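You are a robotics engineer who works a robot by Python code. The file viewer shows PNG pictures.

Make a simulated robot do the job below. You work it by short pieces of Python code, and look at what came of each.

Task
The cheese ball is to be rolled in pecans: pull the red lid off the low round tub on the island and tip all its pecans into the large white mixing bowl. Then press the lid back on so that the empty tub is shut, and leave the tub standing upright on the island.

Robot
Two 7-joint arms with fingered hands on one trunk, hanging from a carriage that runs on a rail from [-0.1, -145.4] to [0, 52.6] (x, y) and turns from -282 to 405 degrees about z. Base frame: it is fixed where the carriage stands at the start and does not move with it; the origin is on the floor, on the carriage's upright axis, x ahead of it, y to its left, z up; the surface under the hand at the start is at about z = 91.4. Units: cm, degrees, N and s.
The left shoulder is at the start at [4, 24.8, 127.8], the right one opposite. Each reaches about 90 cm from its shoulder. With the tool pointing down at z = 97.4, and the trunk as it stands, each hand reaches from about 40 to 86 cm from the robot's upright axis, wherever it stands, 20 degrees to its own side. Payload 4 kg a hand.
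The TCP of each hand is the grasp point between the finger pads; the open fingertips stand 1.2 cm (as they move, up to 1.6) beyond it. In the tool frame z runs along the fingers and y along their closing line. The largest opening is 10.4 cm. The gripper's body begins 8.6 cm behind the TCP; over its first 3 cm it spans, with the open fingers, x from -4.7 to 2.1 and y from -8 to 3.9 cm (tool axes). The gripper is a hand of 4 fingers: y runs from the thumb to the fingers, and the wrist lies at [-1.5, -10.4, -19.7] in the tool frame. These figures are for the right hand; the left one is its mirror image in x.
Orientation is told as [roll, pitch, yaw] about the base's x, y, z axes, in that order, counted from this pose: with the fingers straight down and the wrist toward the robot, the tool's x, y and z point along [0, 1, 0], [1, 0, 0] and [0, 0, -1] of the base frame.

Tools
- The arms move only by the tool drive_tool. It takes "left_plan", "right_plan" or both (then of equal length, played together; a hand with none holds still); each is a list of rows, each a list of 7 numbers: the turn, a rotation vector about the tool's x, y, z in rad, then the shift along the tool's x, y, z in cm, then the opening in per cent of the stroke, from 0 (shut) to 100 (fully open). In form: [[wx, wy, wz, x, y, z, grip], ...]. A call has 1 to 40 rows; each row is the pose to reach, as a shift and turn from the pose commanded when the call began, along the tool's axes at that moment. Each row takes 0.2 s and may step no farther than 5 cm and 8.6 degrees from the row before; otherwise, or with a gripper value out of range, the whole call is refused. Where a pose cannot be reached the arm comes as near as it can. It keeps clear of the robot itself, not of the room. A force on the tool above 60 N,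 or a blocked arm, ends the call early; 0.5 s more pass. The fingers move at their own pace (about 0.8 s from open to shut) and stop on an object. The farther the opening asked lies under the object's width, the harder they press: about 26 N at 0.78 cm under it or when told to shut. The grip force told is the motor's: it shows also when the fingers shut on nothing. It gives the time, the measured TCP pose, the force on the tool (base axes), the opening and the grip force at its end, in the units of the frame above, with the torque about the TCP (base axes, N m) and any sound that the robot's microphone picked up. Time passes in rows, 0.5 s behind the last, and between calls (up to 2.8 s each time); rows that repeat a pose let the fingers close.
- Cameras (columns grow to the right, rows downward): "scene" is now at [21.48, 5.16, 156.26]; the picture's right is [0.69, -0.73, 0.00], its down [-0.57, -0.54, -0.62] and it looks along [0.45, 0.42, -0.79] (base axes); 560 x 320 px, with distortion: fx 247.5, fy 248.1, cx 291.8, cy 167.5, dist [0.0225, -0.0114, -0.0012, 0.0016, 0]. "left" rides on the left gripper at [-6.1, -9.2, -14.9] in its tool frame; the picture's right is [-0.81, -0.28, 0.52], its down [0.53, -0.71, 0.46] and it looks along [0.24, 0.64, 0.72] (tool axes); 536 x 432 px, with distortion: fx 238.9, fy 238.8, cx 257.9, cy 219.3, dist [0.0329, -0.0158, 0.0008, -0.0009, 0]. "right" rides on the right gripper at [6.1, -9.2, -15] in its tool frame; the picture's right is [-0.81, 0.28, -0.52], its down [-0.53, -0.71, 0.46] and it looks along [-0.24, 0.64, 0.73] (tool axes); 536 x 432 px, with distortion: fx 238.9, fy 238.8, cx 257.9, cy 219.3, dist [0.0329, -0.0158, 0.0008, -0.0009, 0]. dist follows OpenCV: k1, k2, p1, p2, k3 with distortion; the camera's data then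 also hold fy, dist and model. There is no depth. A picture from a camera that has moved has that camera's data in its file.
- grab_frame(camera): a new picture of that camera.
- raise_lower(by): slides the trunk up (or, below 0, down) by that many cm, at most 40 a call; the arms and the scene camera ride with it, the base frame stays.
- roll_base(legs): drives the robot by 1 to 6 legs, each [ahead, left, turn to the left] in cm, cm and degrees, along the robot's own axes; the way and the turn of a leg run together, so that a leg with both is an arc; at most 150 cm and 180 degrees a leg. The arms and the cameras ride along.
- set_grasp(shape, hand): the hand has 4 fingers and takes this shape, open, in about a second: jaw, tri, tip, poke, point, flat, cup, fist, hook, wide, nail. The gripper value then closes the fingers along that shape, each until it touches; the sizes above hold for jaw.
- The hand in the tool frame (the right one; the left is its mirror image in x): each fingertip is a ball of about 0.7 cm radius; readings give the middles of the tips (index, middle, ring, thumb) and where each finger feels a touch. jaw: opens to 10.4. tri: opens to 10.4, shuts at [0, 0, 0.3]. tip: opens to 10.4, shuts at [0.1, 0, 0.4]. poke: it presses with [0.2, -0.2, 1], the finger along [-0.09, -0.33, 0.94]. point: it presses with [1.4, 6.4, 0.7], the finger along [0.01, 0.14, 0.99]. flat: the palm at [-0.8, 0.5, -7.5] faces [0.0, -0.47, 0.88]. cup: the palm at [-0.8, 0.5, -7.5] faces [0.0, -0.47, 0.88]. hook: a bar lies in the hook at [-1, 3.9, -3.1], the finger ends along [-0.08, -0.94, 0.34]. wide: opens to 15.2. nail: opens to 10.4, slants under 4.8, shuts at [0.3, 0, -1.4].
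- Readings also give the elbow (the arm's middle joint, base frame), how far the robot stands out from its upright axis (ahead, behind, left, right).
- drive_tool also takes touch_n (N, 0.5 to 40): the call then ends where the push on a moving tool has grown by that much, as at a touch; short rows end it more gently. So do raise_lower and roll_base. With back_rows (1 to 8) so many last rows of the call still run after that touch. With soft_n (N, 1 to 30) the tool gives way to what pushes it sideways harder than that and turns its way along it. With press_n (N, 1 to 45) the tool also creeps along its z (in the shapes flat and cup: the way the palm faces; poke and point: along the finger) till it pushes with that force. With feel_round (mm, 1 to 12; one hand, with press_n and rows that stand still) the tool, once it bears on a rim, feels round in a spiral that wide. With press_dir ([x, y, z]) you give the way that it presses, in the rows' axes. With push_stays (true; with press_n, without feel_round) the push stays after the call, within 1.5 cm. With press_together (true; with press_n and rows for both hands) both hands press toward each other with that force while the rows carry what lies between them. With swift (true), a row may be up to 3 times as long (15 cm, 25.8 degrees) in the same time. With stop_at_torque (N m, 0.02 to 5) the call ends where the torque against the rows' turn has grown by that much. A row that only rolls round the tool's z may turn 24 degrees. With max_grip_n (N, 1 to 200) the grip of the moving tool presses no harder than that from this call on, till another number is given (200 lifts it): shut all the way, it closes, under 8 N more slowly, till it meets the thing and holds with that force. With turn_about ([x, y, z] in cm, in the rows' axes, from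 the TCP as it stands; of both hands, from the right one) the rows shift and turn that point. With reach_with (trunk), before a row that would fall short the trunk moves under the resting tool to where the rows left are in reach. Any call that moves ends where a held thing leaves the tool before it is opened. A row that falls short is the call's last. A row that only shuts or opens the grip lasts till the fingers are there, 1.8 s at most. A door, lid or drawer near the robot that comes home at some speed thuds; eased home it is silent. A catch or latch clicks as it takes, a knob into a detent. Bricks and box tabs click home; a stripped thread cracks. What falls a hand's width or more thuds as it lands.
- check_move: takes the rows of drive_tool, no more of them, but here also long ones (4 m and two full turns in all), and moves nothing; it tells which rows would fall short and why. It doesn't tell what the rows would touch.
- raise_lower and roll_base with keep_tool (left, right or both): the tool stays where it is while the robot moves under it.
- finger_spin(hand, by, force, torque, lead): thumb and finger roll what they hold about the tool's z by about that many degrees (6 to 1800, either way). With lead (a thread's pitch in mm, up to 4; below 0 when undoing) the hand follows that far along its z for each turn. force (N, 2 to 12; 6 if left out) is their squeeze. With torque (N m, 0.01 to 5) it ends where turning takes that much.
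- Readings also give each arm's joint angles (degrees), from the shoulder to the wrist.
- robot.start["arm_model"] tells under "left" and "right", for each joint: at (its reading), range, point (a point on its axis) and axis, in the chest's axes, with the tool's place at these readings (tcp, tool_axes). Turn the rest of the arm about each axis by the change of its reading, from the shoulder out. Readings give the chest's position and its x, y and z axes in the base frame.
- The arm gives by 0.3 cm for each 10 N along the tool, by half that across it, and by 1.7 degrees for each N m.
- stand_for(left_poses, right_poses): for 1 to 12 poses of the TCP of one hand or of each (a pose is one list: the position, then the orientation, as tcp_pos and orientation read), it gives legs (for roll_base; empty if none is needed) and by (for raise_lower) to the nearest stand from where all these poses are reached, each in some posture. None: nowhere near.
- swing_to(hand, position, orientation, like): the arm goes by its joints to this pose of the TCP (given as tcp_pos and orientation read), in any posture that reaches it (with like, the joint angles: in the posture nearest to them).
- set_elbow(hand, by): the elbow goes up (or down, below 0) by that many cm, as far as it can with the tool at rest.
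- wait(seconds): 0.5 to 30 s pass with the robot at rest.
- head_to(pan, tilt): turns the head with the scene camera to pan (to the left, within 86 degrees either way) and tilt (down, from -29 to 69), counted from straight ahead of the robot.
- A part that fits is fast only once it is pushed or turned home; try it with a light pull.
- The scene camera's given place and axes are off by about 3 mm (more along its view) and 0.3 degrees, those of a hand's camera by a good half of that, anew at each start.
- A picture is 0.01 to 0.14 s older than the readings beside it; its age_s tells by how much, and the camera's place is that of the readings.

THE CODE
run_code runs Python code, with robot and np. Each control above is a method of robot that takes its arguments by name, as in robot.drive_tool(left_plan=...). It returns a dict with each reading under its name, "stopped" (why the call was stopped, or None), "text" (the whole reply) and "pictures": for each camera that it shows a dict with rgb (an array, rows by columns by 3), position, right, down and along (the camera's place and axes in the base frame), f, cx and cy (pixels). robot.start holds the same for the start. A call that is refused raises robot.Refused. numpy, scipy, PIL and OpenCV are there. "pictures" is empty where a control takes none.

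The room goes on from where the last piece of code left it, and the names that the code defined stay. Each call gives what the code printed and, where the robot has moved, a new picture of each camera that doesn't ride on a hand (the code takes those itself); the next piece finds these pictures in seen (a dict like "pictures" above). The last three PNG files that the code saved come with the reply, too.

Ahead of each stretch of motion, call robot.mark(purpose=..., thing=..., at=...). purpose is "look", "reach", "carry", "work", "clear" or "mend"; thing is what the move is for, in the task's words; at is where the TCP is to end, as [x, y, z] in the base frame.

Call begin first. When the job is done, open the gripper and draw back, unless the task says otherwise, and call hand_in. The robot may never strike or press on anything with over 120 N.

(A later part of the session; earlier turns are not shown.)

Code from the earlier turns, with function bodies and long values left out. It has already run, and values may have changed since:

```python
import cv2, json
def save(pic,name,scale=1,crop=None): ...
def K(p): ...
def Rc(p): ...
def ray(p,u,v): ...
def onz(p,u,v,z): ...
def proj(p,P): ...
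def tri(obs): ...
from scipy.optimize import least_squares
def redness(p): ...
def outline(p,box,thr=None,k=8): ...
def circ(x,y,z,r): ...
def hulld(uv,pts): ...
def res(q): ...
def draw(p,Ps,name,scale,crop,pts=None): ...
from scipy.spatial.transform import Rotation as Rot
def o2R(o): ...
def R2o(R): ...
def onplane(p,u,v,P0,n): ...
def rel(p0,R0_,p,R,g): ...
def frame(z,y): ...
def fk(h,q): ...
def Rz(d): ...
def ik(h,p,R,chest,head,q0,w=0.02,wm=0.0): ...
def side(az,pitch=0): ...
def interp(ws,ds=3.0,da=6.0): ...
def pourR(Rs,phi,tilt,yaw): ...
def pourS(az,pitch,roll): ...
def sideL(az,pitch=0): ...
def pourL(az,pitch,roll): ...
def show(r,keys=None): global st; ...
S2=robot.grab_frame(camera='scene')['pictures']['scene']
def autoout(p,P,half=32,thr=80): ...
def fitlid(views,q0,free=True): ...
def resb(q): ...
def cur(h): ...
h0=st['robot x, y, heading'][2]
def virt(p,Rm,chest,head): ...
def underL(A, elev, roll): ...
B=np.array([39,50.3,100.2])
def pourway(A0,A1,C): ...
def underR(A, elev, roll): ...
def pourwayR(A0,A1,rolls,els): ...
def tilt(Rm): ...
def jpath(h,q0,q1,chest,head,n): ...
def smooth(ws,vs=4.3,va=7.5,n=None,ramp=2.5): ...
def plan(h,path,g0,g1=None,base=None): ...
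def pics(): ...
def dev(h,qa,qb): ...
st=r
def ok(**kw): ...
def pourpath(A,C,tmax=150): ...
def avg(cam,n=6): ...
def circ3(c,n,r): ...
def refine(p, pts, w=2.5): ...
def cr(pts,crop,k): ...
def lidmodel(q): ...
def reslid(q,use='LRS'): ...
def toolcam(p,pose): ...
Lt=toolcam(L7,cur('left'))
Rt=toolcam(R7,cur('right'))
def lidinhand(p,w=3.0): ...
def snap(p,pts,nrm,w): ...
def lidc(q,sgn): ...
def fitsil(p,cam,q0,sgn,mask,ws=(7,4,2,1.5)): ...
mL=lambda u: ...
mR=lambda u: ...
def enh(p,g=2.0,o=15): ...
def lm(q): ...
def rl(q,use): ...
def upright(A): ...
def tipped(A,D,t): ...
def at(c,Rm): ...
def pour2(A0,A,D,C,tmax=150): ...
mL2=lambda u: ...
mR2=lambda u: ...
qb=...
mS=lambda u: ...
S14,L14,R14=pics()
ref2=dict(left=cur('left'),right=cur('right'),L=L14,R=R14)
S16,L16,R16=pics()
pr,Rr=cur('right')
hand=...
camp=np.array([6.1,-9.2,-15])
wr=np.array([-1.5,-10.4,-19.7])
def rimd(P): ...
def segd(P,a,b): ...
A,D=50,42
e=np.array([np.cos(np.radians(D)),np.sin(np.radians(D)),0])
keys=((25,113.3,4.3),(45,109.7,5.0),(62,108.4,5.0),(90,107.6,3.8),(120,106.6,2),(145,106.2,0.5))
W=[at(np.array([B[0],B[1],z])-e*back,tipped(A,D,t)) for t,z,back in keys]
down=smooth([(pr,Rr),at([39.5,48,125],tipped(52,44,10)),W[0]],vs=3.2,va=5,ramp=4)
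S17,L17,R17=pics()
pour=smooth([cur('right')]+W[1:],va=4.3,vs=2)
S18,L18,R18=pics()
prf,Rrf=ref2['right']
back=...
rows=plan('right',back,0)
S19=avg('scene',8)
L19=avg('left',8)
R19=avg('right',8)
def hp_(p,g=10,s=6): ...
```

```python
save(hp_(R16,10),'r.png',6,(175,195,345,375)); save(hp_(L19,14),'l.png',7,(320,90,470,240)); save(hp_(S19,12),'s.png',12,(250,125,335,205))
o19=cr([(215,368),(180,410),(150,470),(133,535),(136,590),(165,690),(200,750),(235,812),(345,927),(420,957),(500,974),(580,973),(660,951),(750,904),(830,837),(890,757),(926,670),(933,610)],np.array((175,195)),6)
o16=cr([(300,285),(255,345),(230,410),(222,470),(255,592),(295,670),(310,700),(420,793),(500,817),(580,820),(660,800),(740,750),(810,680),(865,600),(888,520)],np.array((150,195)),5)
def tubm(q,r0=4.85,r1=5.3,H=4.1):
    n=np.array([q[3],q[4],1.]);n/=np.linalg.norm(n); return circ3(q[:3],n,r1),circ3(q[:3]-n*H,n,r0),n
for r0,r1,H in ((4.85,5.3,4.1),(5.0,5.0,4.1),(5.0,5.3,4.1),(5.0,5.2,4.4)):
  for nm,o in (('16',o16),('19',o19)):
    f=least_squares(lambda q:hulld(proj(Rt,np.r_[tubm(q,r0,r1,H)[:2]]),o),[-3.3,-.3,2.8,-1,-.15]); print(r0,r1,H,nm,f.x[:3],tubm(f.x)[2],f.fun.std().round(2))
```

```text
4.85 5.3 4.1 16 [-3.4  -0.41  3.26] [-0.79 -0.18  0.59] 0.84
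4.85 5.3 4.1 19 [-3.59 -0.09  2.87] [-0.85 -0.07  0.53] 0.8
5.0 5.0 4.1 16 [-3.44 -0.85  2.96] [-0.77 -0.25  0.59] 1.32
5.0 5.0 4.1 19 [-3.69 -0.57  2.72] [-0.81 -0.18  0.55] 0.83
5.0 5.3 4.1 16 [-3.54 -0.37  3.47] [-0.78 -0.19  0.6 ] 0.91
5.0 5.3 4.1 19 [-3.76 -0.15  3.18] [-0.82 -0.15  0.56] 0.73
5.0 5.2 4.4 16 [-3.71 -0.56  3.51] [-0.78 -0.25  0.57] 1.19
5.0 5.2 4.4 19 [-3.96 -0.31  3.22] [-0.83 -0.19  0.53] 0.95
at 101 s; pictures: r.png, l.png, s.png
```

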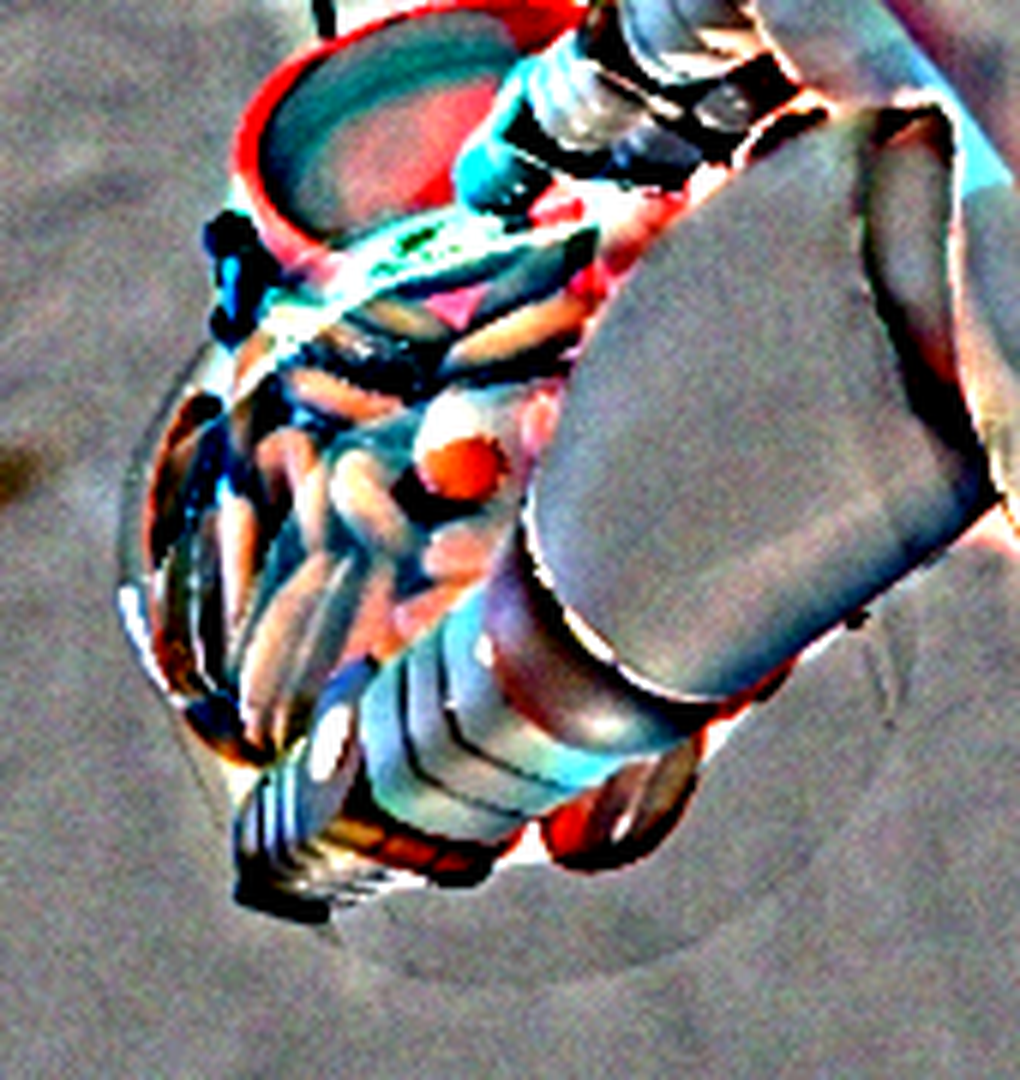

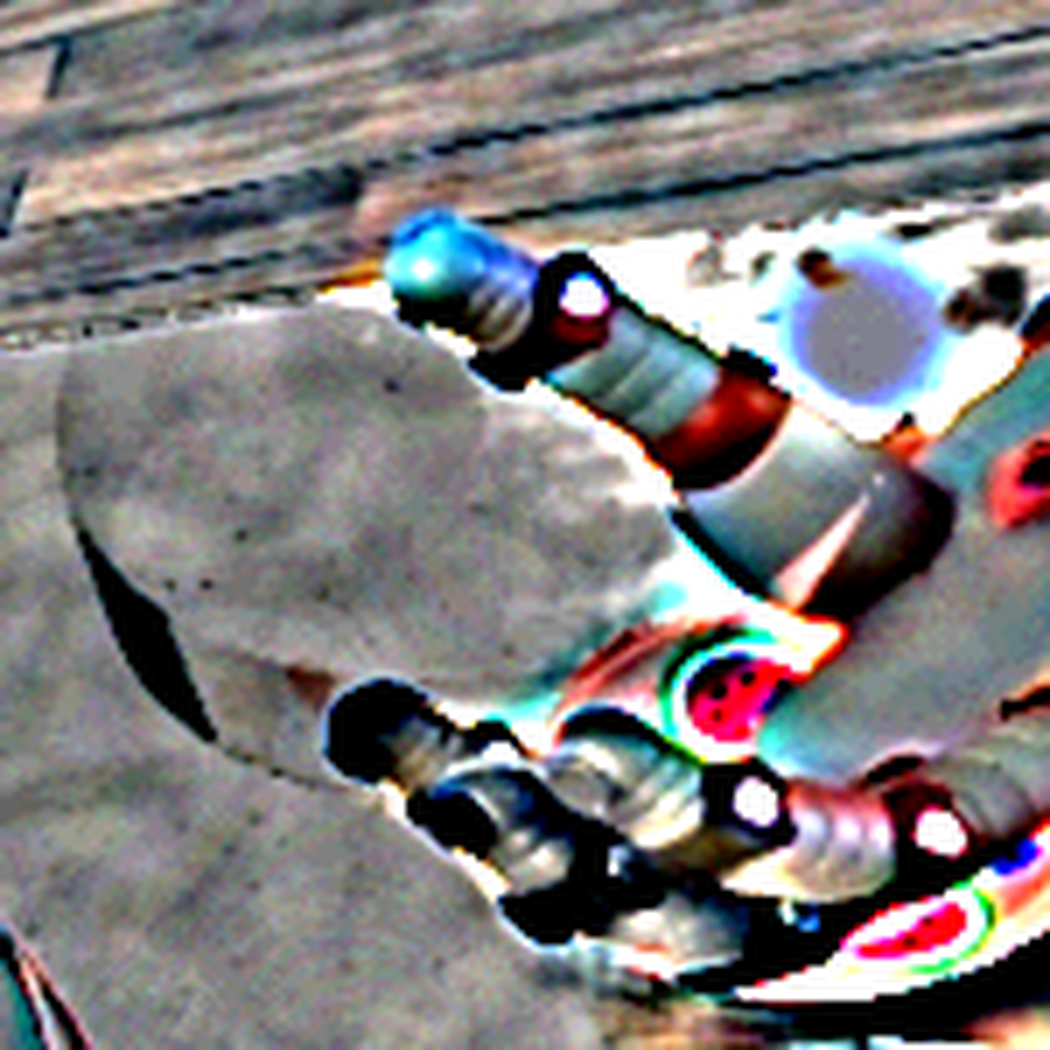

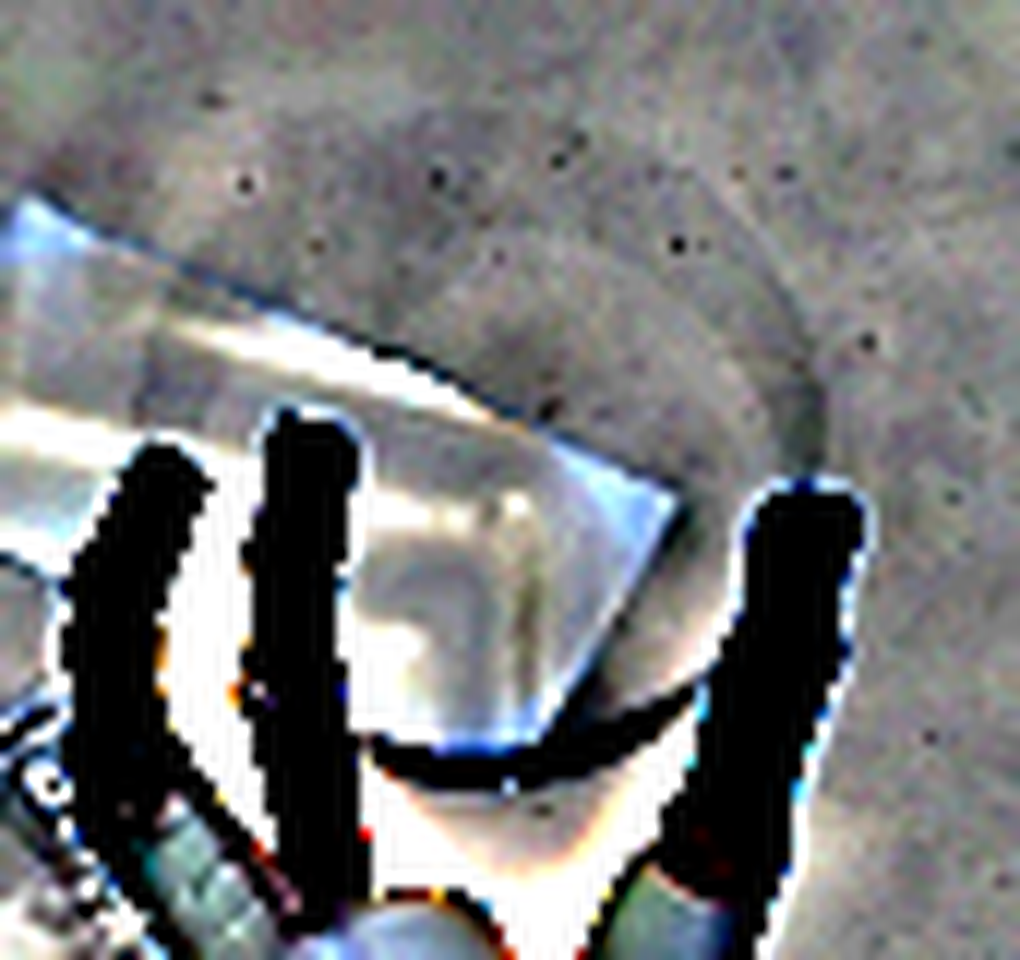

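```python
pr,Rr=cur('right')
Lw=toolcam(L19,(pr,Rr)); Sw=toolcam(S19,(pr,Rr))
o16=cr([(215,340),(165,400),(130,470),(117,540),(122,605),(150,680),(185,745),(215,800),(330,930),(400,965),(480,985),(570,985),(650,965),(740,920),(810,850),(875,760),(905,680)],np.array((175,195)),6)
lsil=cr([(65,365),(57,430),(65,490),(78,530),(95,590),(125,660),(165,705),(213,743),(270,770),(320,785),(800,608),(832,568),(868,500)],np.array((320,90)),7)
lrim=cr([(65,365),(57,430),(80,525),(120,578),(160,610),(230,650),(300,672),(770,592),(830,535),(868,495)],np.array((320,90)),7)
srim=cr([(700,195),(770,275),(810,350),(825,420),(380,738),(470,752),(560,742),(640,715),(695,680)],np.array((250,125)),12)
def prof(q,s):
    n=np.array([q[3],q[4],1.]);n/=np.linalg.norm(n); H,r0,r1,r2=s
    return [circ3(q[:3],n,r2),circ3(q[:3]-n*(H-1.0),n,r1),circ3(q[:3]-n*(H-0.3),n,(r0*0.4+r1*0.6)),circ3(q[:3]-n*H,n,r0)],n
def resT(x):
    qa,qb_,s=x[:5],x[5:10],x[10:14]; dL=x[14:17]; dS=x[17:20]
    Pa,na=prof(qa,s);Pb,nb=prof(qb_,s)
    return np.r_[hulld(proj(Rt,np.vstack(Pa)),o16),hulld(proj(Rt,np.vstack(Pb)),o19),hulld(proj(Lw,np.vstack(Pb)+dL),lsil),hulld(proj(Lw,Pb[0]+dL),lrim),hulld(proj(Sw,Pb[0]+dS),srim),dL*2,dS*1,(s-[4.1,4.5,5.05,5.3])*[1,1,3,2]]
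f=least_squares(resT,[-3.3,-.3,2.8,-1,-.15]*2+[4.1,4.5,5.05,5.3]+[0]*6); x=f.x
print(f.fun.std(),'profile',x[10:14],'dL',x[14:17],'dS',x[17:20])
Pa,na=prof(x[:5],x[10:14]);Pb,nb=prof(x[5:10],x[10:14]); print('before',x[:3],na,'now',x[5:8],nb,'turn',np.degrees(np.arccos(na@nb)))
q14=fitsil(R14,Rt,qb,-1,mR2)[0]; n14=np.r_[q14[3:],1];n14/=np.linalg.norm(n14); print('lid at rest',q14[:3],n14,'above rim',(q14[:3]-x[:3])@na,'off',(q14[:3]-x[:3])-na*((q14[:3]-x[:3])@na))
print('world rim',pr+Rr@x[5:8],np.degrees(Rr@nb)[:2],'via left cam',pr+Rr@(x[5:8]+x[14:17]))
for t in st['right_touch']+st['right_fingertips']:
    v=np.array(t)-x[5:8]; print('depth under rim %.2f radius %.2f'%(-v@nb,np.linalg.norm(v-nb*(v@nb))))
draw(dict(Rt,rgb=hp_(R19,12)['rgb']),Pb,'r.png',6,(175,195,345,375)); draw(dict(Lw,rgb=hp_(L19,8)['rgb']),[P+x[14:17] for P in Pb],'l.png',7,(320,90,470,240))
```

```text
0.4193288924464172 profile [3.92 4.76 5.12 5.31] dL [0.16 0.41 0.04] dS [ 0.33 -0.41 -0.43]
before [-3.28 -0.13  3.22] [-0.74 -0.04  0.67] now [-3.43 -0.1   2.83] [-0.81 -0.08  0.58] turn 7.21903165300149
lid at rest [-3.49 -0.4   3.12] [-0.74 -0.15  0.66] above rim 0.09972330949320914 off [-0.14 -0.27 -0.17]
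world rim [ 46.08  47.95 144.12] [-10.68   0.23] via left cam [ 46.19  48.37 144.  ]
depth under rim 4.23 radius 3.90
depth under rim 3.64 radius 5.06
depth under rim 2.51 radius 5.14
depth under rim 4.04 radius 4.83
depth under rim 4.95 radius 3.34
depth under rim 3.58 radius 5.38
depth under rim 2.57 radius 5.60
depth under rim 3.96 radius 5.25
at 101 s; pictures: r.png, l.png
```

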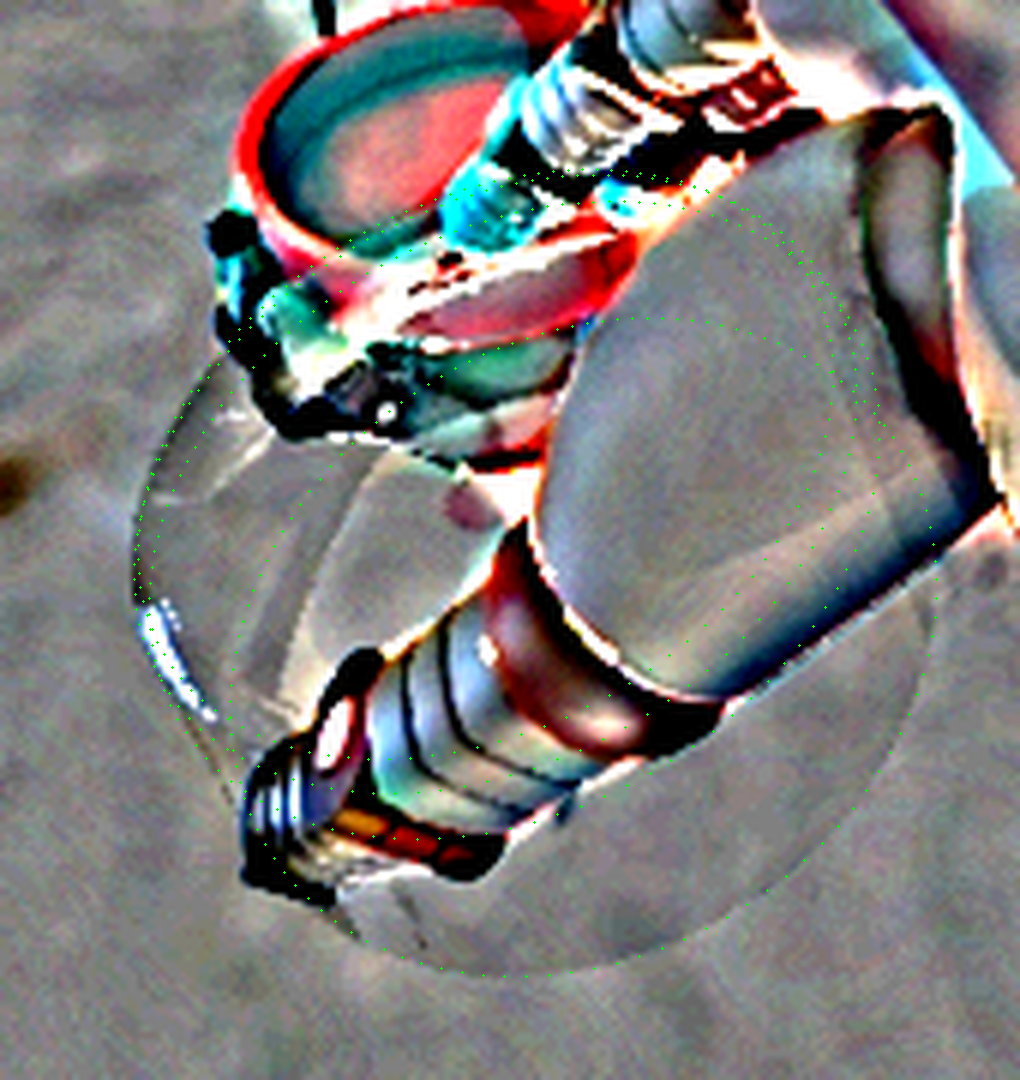

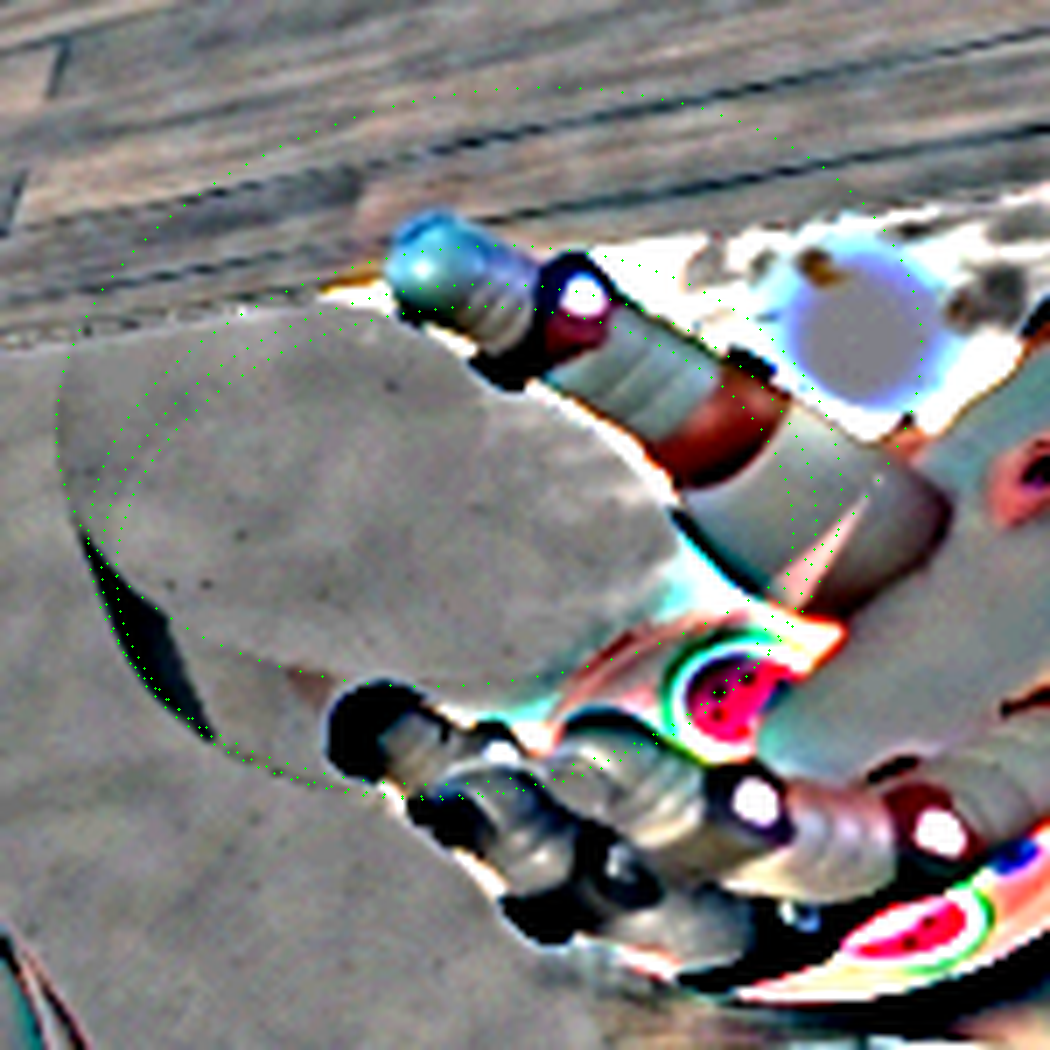

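```python
tub_t=x[5:8].copy(); ntub_t=nb.copy(); tubprof=x[10:14].copy()
pl,Rl=cur('left'); qL=np.array(st['left_joint angles']); c0=np.array(st['chest position']); qR=np.array(st['right_joint angles'])
ql=fitsil(L19,Lt,[.4,0,-.9,0,0],1,mL)[0]; print('lid in hand',ql[:3],np.degrees(ql[3:]))
P1=np.array([57.5,38.5,91.4]); Rp=o2R([0,0,-28])
pset=P1+[0,0,2.35]-Rp@ql[:3]
ws=[(pl,Rl),([56,68,128],o2R([0,0,-25])),([59,60,112],o2R([0,0,-18])),([59.5,45,104],o2R([0,0,-24])),(pset+[0.2,0.5,4],Rp),(pset+[0,0,1.0],Rp)]
lp=smooth(ws,vs=4.2,ramp=3); print(len(lp))
rpts=fk('right',qR)[2]@Rz(h0).T+c0
rp_=np.array([pr+Rr@v for v in list(hand)+[camp,wr,tub_t]])
q=qL.copy()
for i,(p,Rm) in enumerate(lp):
    q,er,pts=ik('left',p,Rm,c0,h0,q,wm=0.05)
    if i%3==2 or i==len(lp)-1:
        lh=(hand*[-1,1,1])@Rm.T+p; lidp=circ3(p+[0,0,-1.4],[0,0,1],5.8)
        print(i,q.round(),round(er,2),'elbow',pts[3].round(),'forearm-righthand %.1f'%min(segd(v,pts[3],pts[5]) for v in rp_),'hand-tub %.1f'%np.linalg.norm(lh-(pr+Rr@tub_t),axis=1).min(),'bowl %.1f'%min(rimd(lh).min(),rimd(lidp).min()))
print(ok(left_plan=plan('left',lp+[(pset-[0,0,.6],Rp)],0)))
print('plate',onz(S2,365,253,93),np.linalg.norm(onz(S2,365,253,93)-onz(S2,365,218,93)))
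```

```text
lid in hand [ 0.43 -0.   -0.81] [-0.4 -1.1]
20
2 [ 52.  59. -31. 108.  83. -82.  -6.] 0.0 elbow [ 20.  90. 147.] forearm-righthand 29.7 hand-tub 16.8 bowl 42.2
5 [ 40.  61. -36. 108.  68. -66.   6.] 0.0 elbow [ 17.  91. 144.] forearm-righthand 22.5 hand-tub 19.7 bowl 30.7
8 [ 34.  52. -43. 101.  49. -57.  17.] 0.0 elbow [ 18.  88. 139.] forearm-righthand 16.5 hand-tub 21.6 bowl 19.4
11 [ 32.  37. -49.  89.  34. -52.  23.] 0.0 elbow [ 20.  81. 134.] forearm-righthand 11.8 hand-tub 24.5 bowl 9.7
14 [ 34.  21. -55.  76.  26. -48.  24.] 0.0 elbow [ 23.  73. 131.] forearm-righthand 8.5 hand-tub 28.1 bowl 5.2
17 [ 34.   8. -61.  56.  21. -36.  22.] 0.0 elbow [ 23.  65. 130.] forearm-righthand 9.3 hand-tub 36.3 bowl 4.5
19 [ 35.   4. -62.  47.  21. -31.  22.] 0.0 elbow [ 24.  63. 130.] forearm-righthand 10.2 hand-tub 38.9 bowl 3.7
True
plate [42.01 24.35 93.  ] 10.35603333662978
at 101 s; pictures: scene
```

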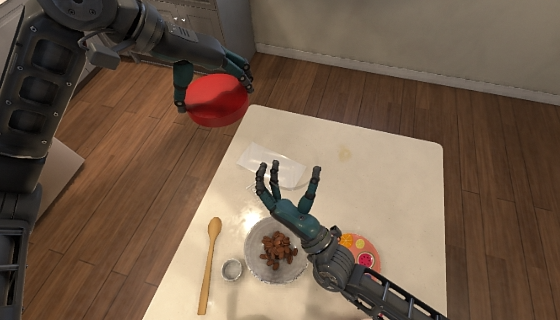

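```python
pr,Rr=cur('right'); nw=Rr@ntub_t; ax=np.cross(nw,[0,0,1.]); Rr2=Rot.from_rotvec(ax/np.linalg.norm(ax)*np.arccos(nw[2])).as_matrix()@Rr
rimw=np.array([48,44,146.]); pr2=rimw-Rr2@tub_t
rp=smooth([(pr,Rr),(pr2,Rr2)],n=12,ramp=4); rp+=[rp[-1]]*(len(lp)-12)
lrows=plan('left',lp,0); rrows=plan('right',rp,0)
if ok(left_plan=lrows,right_plan=rrows):
    robot.mark(purpose='mend',thing='red lid, laid on the island to free the left hand',at=pset.tolist())
    r=robot.drive_tool(left_plan=lrows,right_plan=rrows); show(r)
    if r['stopped'] is None and np.linalg.norm(np.array(r['left_tcp_pos'])-lp[-1][0])<0.6:
        show(robot.drive_tool(left_plan=[[0,0,0,0,0,d,0] for d in (.3,.55,.75,.95,1.15,1.35,1.55)],touch_n=3))
S20,L20,R20=pics(); save(L20,'l.png',2); save(hp_(R20,8),'r.png',5,(175,195,345,375))
```

```text
stopped: None
time_s: 105.4
left_tcp_pos: [57.22, 38.05, 94.09]
left_orientation: [0.0, 0.0, -28.1]
left_wrist_force: [-0.7, -0.6, -0.5]
left_wrist_torque: [0.0, -0.04, -0.01]
left_width: 11.58
left_gripper_force: 10.0
left_fingertips: [[-0.63, 6.62, -0.12], [1.18, 6.39, 0.09], [2.71, 6.08, -0.02], [0.01, -6.22, 0.03]]
left_touch: [[-0.47, 5.93, -0.62], [1.09, 5.93, -0.2], [2.64, 5.67, -0.12], [0.03, -5.59, -0.71]]
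left_joint angles: [33.1, 3.1, -57.3, 47.5, 19.7, -32.0, 18.3]
left_elbow: [23.12, 62.41, 129.34]
right_tcp_pos: [47.35, 43.7, 141.59]
right_orientation: [-125.9, 4.7, 95.6]
right_wrist_force: [-1.1, 0.0, 0.0]
right_wrist_torque: [-0.01, -0.05, -0.03]
right_width: 9.18
right_gripper_force: 25.9
right_fingertips: [[0.71, 3.66, 0.71], [-1.32, 5.68, 0.45], [-2.88, 5.28, 0.02], [0.21, -5.01, 0.41]]
right_touch: [[0.35, 3.98, 1.38], [-1.06, 5.19, 0.39], [-2.77, 4.95, 0.11], [0.15, -4.66, 0.16]]
right_joint angles: [22.3, 31.6, -62.1, 118.0, -101.5, -23.0, 13.7]
right_elbow: [16.76, -0.92, 129.26]
left joints allow a turn about the tool's z of: [10.0, -50.0]
right joints allow a turn about the tool's z of: [110.0, 0.0]
robot x, y, heading: [0.2, 38.72, 0.4]
chest position: [0.11, 38.49, 155.83]
head pan, tilt: [15.1, 59.9]
stopped: stopped in row 6 (left hand): the force on the tool changed by as much as was asked; the commanded pose now lies on the row's line, as far along as the tool got
time_s: 107.2
left_tcp_pos: [57.37, 38.07, 93.12]
left_orientation: [0.1, -0.1, -28.1]
left_wrist_force: [0.1, 1.0, 0.9]
left_wrist_torque: [0.01, -0.03, -0.01]
left_width: 11.57
left_gripper_force: 9.6
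left_fingertips: [[-0.58, 6.68, -0.2], [1.18, 6.39, 0.09], [2.71, 6.08, -0.02], [0.01, -6.22, 0.03]]
left_touch: [[-0.48, 6.02, -0.68], [1.06, 6.02, -0.01], [2.54, 5.73, -0.12], [0.05, -5.68, -0.67]]
left_joint angles: [33.5, 1.8, -57.3, 44.1, 20.0, -29.7, 17.6]
left_elbow: [23.27, 61.91, 129.57]
right_tcp_pos: [47.37, 43.7, 141.59]
right_orientation: [-125.9, 4.8, 95.6]
right_wrist_force: [0.4, -0.6, -0.6]
right_wrist_torque: [0.0, 0.02, 0.02]
right_width: 9.18
right_gripper_force: 25.9
right_fingertips: [[0.71, 3.66, 0.71], [-1.32, 5.68, 0.45], [-2.88, 5.28, 0.02], [0.21, -5.01, 0.41]]
right_touch: [[0.3, 3.95, 1.25], [-1.09, 5.25, 0.4], [-2.81, 4.89, 0.13], [0.07, -4.65, 0.23]]
right_joint angles: [22.3, 31.6, -62.2, 118.0, -101.5, -23.0, 13.8]
right_elbow: [16.76, -0.92, 129.26]
left joints allow a turn about the tool's z of: [10.0, -50.0]
robot x, y, heading: [0.2, 38.72, 0.4]
chest position: [0.11, 38.49, 155.83]
head pan, tilt: [15.1, 59.9]
stopped in row 6 (left hand): the force on the tool changed by as much as was asked; the commanded pose now lies on the row's line, as far along as the tool got
at 107 s; pictures: scene, l.png, r.png
```

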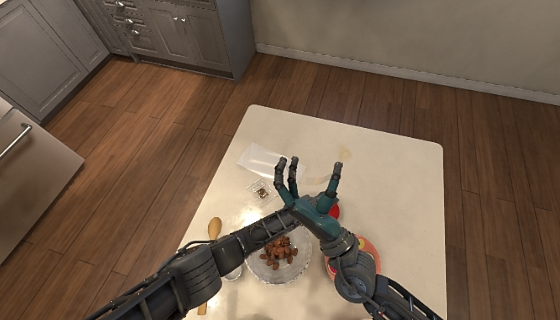

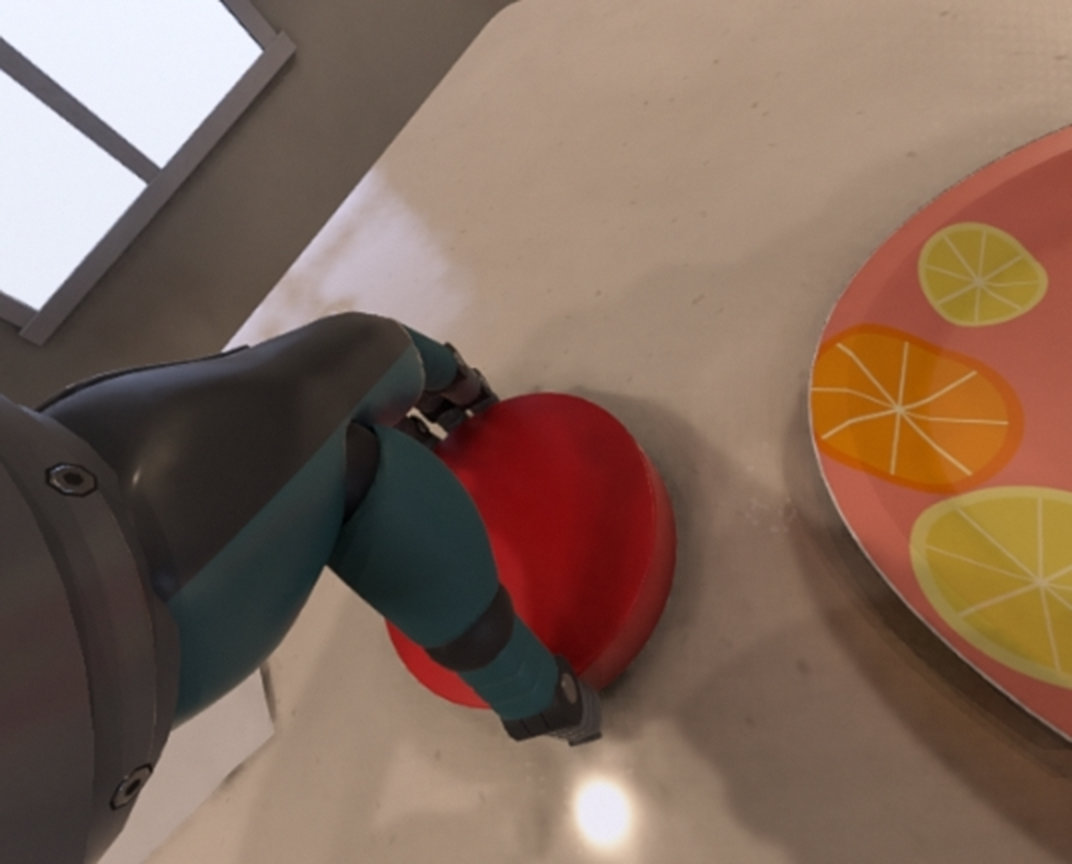

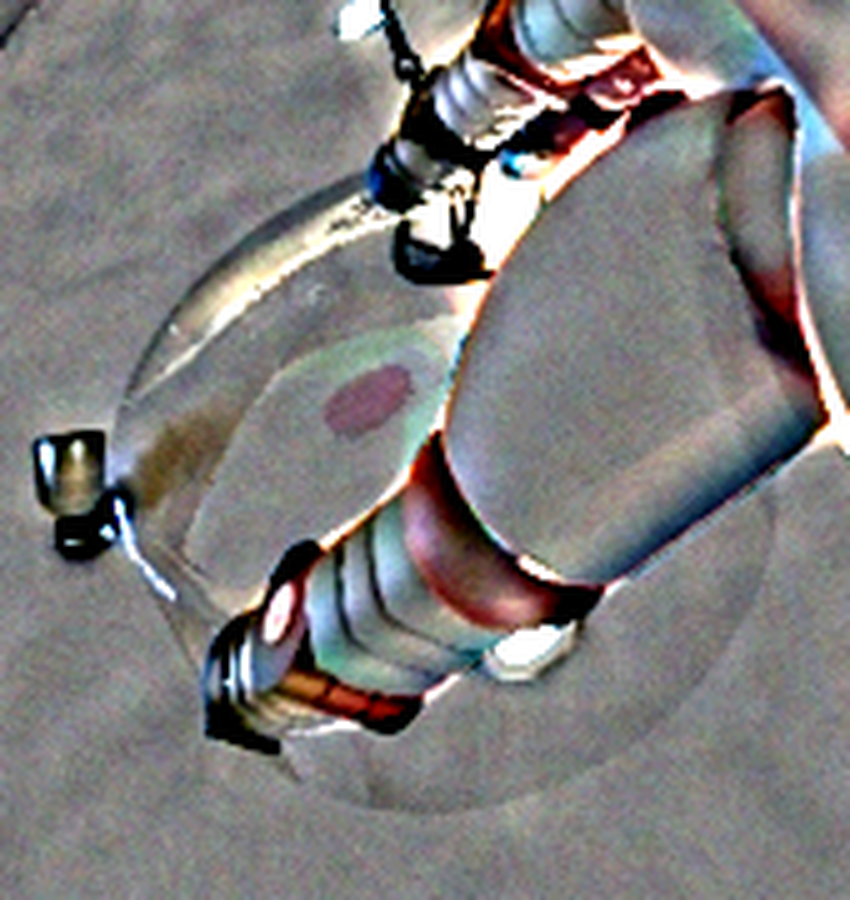

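```python
lidset=cur('left'); ql_set=fitsil(L20,Lt,[.4,0,-.9,0,0],1,mL)[0]; lidw=lidset[0]+lidset[1]@ql_set[:3]; print('lid on island',lidw)
pl,Rl=cur('left'); pr,Rr=cur('right'); rimw=pr+Rr@tub_t
for t in st['right_fingertips']:
    v=pr+Rr@np.array(t)-rimw; print('az %.0f depth %.1f'%(np.degrees(np.arctan2(v[1],v[0])),-v[2]))
Rt2=o2R([0,0,-22]); hov=rimw+[0,0,3.2]-Rt2[:,0]*0.45
ws=[(pl,Rl),(pl+[0.3,0.3,4],Rl),([59.5,45,104],o2R([0,0,-24])),([60,60,114],o2R([0,0,-20])),([58,66,132],o2R([0,0,-22])),([54,59,150],o2R([0,0,-24])),(hov,Rt2)]
lp=smooth(ws,vs=4.5,ramp=3)
rows=[[0,0,0,0,0,0,86]]+plan('left',lp,86); print(len(rows))
if ok(left_plan=rows):
    robot.mark(purpose='mend',thing='empty tub, to take it over by its rim',at=hov.tolist())
    show(robot.drive_tool(left_plan=rows))
S21=avg('scene',4);L21=avg('left',6);R21=avg('right',6)
save(hp_(L21,8),'l.png',5,(190,190,400,400)); save(hp_(R21,8),'r.png',5,(175,195,345,375)); save(L21,'l2.png',2)
```

```text
lid on island [57.64 38.45 93.94]
az 84 depth 4.9
az 103 depth 3.6
az 116 depth 2.5
az -83 depth 3.9
24
stopped: None
time_s: 113.2
left_tcp_pos: [47.49, 43.77, 148.92]
left_orientation: [0.0, 0.1, -22.0]
left_wrist_force: [0.5, -1.0, -0.3]
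left_wrist_torque: [-0.03, 0.0, 0.01]
left_width: 13.17
left_gripper_force: 0.0
left_fingertips: [[-0.61, 7.22, -0.6], [1.1, 7.17, -0.37], [2.85, 7.31, -0.78], [0.0, -7.37, -0.59]]
left_joint angles: [73.6, 30.5, -51.1, 119.2, 59.1, -101.6, 48.9]
left_elbow: [32.29, 77.91, 149.32]
right_tcp_pos: [47.36, 43.72, 141.59]
right_orientation: [-125.9, 4.8, 95.6]
right_wrist_force: [-0.1, 0.5, -1.0]
right_wrist_torque: [0.05, -0.03, -0.02]
right_width: 9.34
right_gripper_force: 25.9
right_fingertips: [[0.65, 3.59, 0.64], [-1.32, 5.68, 0.45], [-2.88, 5.28, 0.02], [0.29, -4.95, 0.39]]
right_touch: [[0.27, 4.05, 1.35], [-1.16, 5.15, 0.4], [-2.85, 4.88, 0.21], [0.21, -4.54, 0.21]]
right_joint angles: [22.2, 31.6, -62.1, 118.1, -101.3, -23.0, 13.6]
right_elbow: [16.76, -0.92, 129.26]
left joints allow a turn about the tool's z of: [200.0, -150.0]
robot x, y, heading: [0.2, 38.72, 0.4]
chest position: [0.11, 38.5, 155.78]
head pan, tilt: [15.1, 59.9]
at 113 s; pictures: scene, l.png, r.png, l2.png
```

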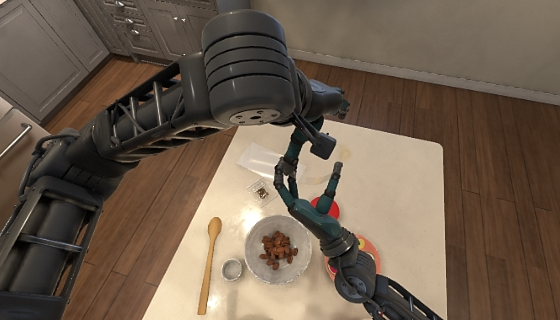

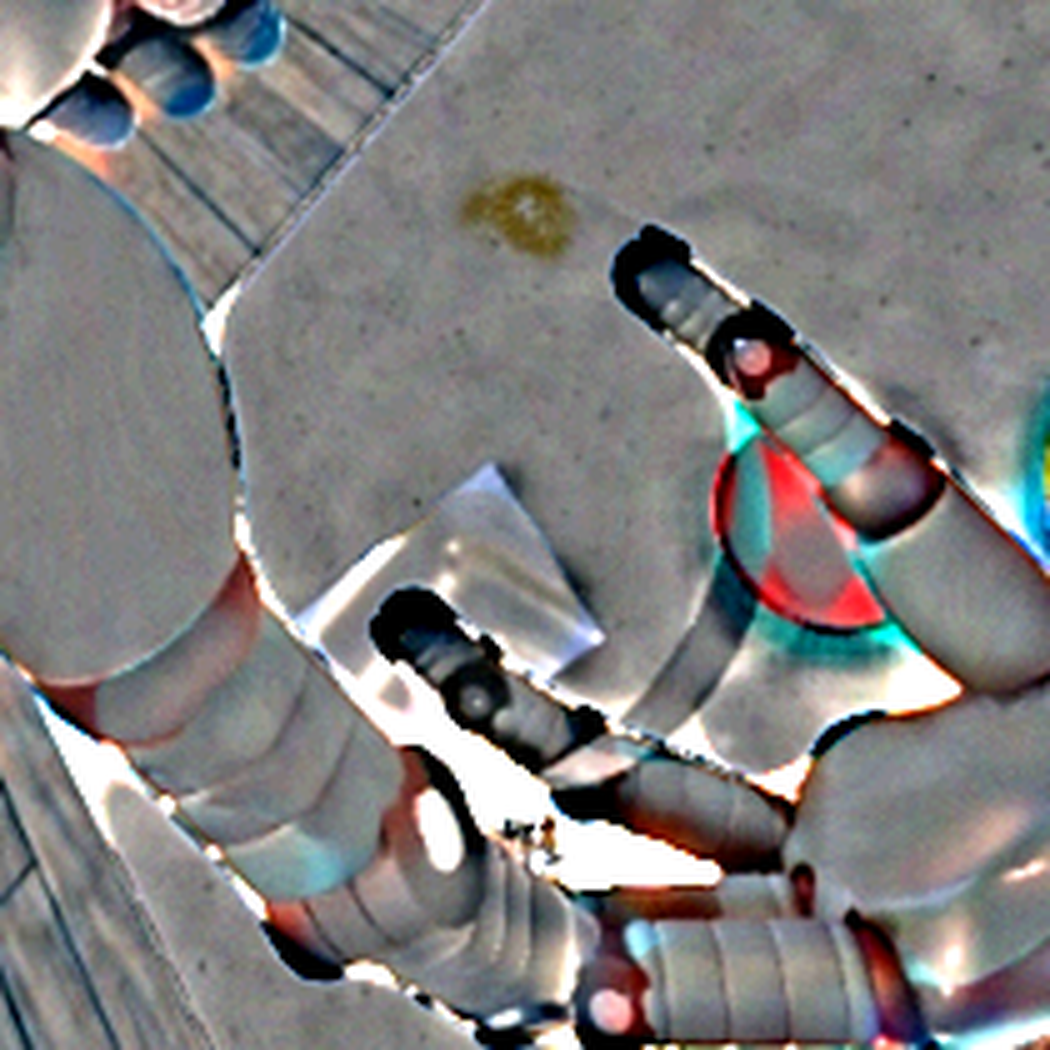

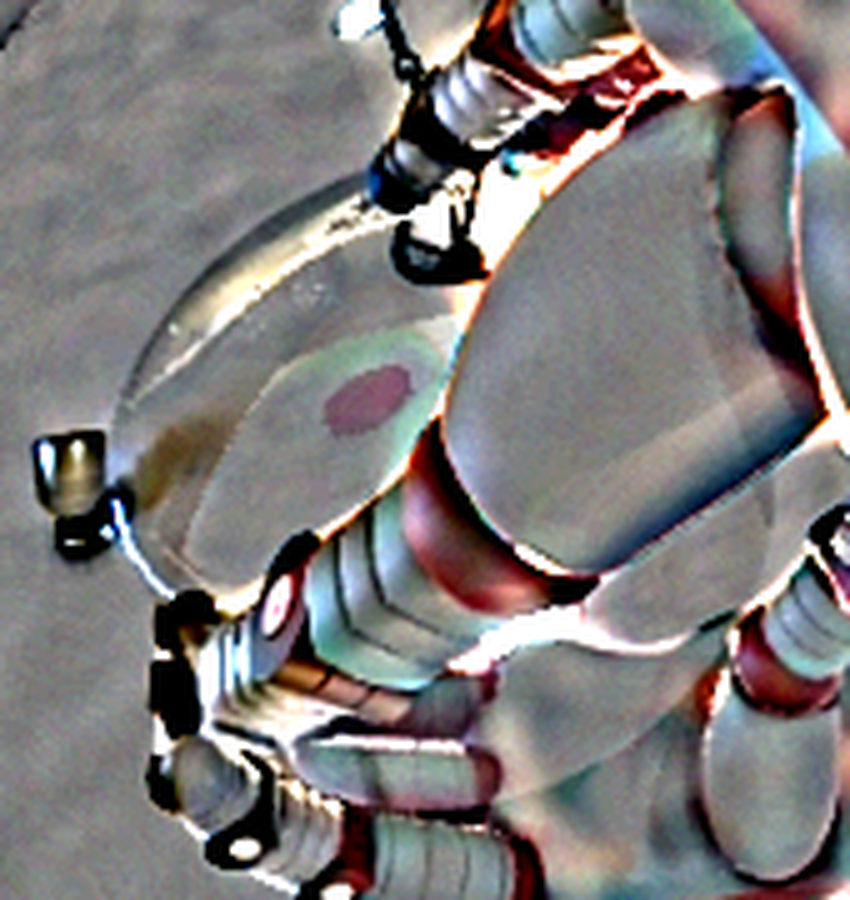

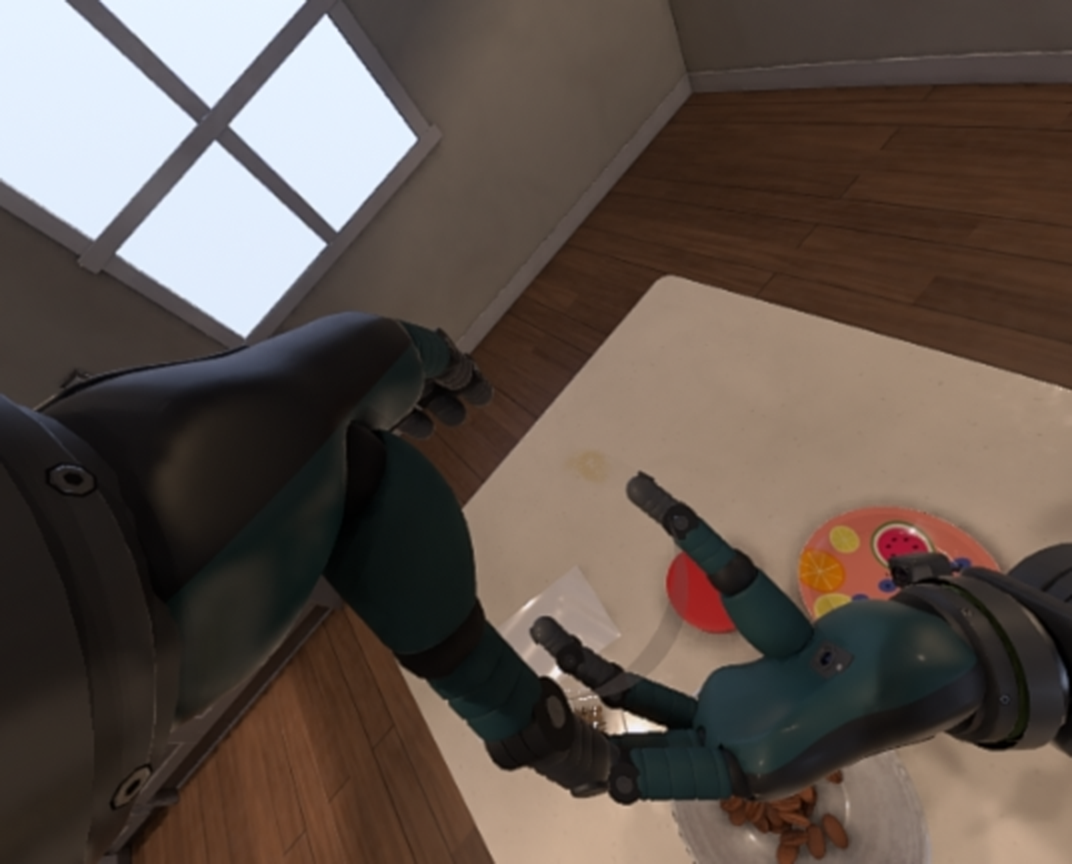

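```python
pl,Rl=cur('left'); pr,Rr=cur('right'); Lw=toolcam(L21,(pr,Rr))
o20=cr([(365,175),(300,200),(240,238),(190,285),(150,340),(120,405),(170,630),(200,690),(300,780),(370,807),(440,814),(520,800),(600,770),(670,718),(730,645),(765,570),(776,510)],np.array((175,195)),5)
lrim=cr([(545,780),(590,745),(640,700),(690,630),(718,555),(580,190),(640,220)],np.array((190,190)),5)
lsil=cr([(590,787),(650,745),(700,700),(740,640),(760,580),(772,520),(765,450)],np.array((190,190)),5)
def resU(y):
    P,n=prof(y[:5],y[8:12]); dL=y[5:8]
    return np.r_[hulld(proj(Rt,np.vstack(P)),o20),hulld(proj(Lw,np.vstack(P)+dL),lsil),hulld(proj(Lw,P[0]+dL),lrim),dL*3,(y[8:12]-tubprof)*[4,4,6,6]]
f=least_squares(resU,np.r_[x[5:10],0,0,0,tubprof]); y=f.x; P,n2=prof(y[:5],y[8:12])
print(f.fun.std(),y[:3],n2,y[5:8],y[8:12]); print('world',pr+Rr@y[:3],'by left',pr+Rr@(y[:3]+y[5:8]),np.degrees(Rr@n2)[:2])
draw(dict(Lw,rgb=hp_(L21,8)['rgb']),[p_+y[5:8] for p_ in (P[0],P[3])],'l.png',5,(190,190,400,400)); draw(dict(Rt,rgb=hp_(R20,8)['rgb']),[P[0],P[3]],'r.png',5,(175,195,345,375))
```

```text
0.466089088838178 [-3.34 -0.02  3.02] [-0.78 -0.09  0.61] [0.11 0.3  0.05] [3.85 4.56 5.1  5.41]
world [ 47.81  44.12 146.05] by left [ 47.89  44.42 145.97] [ 2.13 -0.09]
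at 113 s; pictures: l.png, r.png
```

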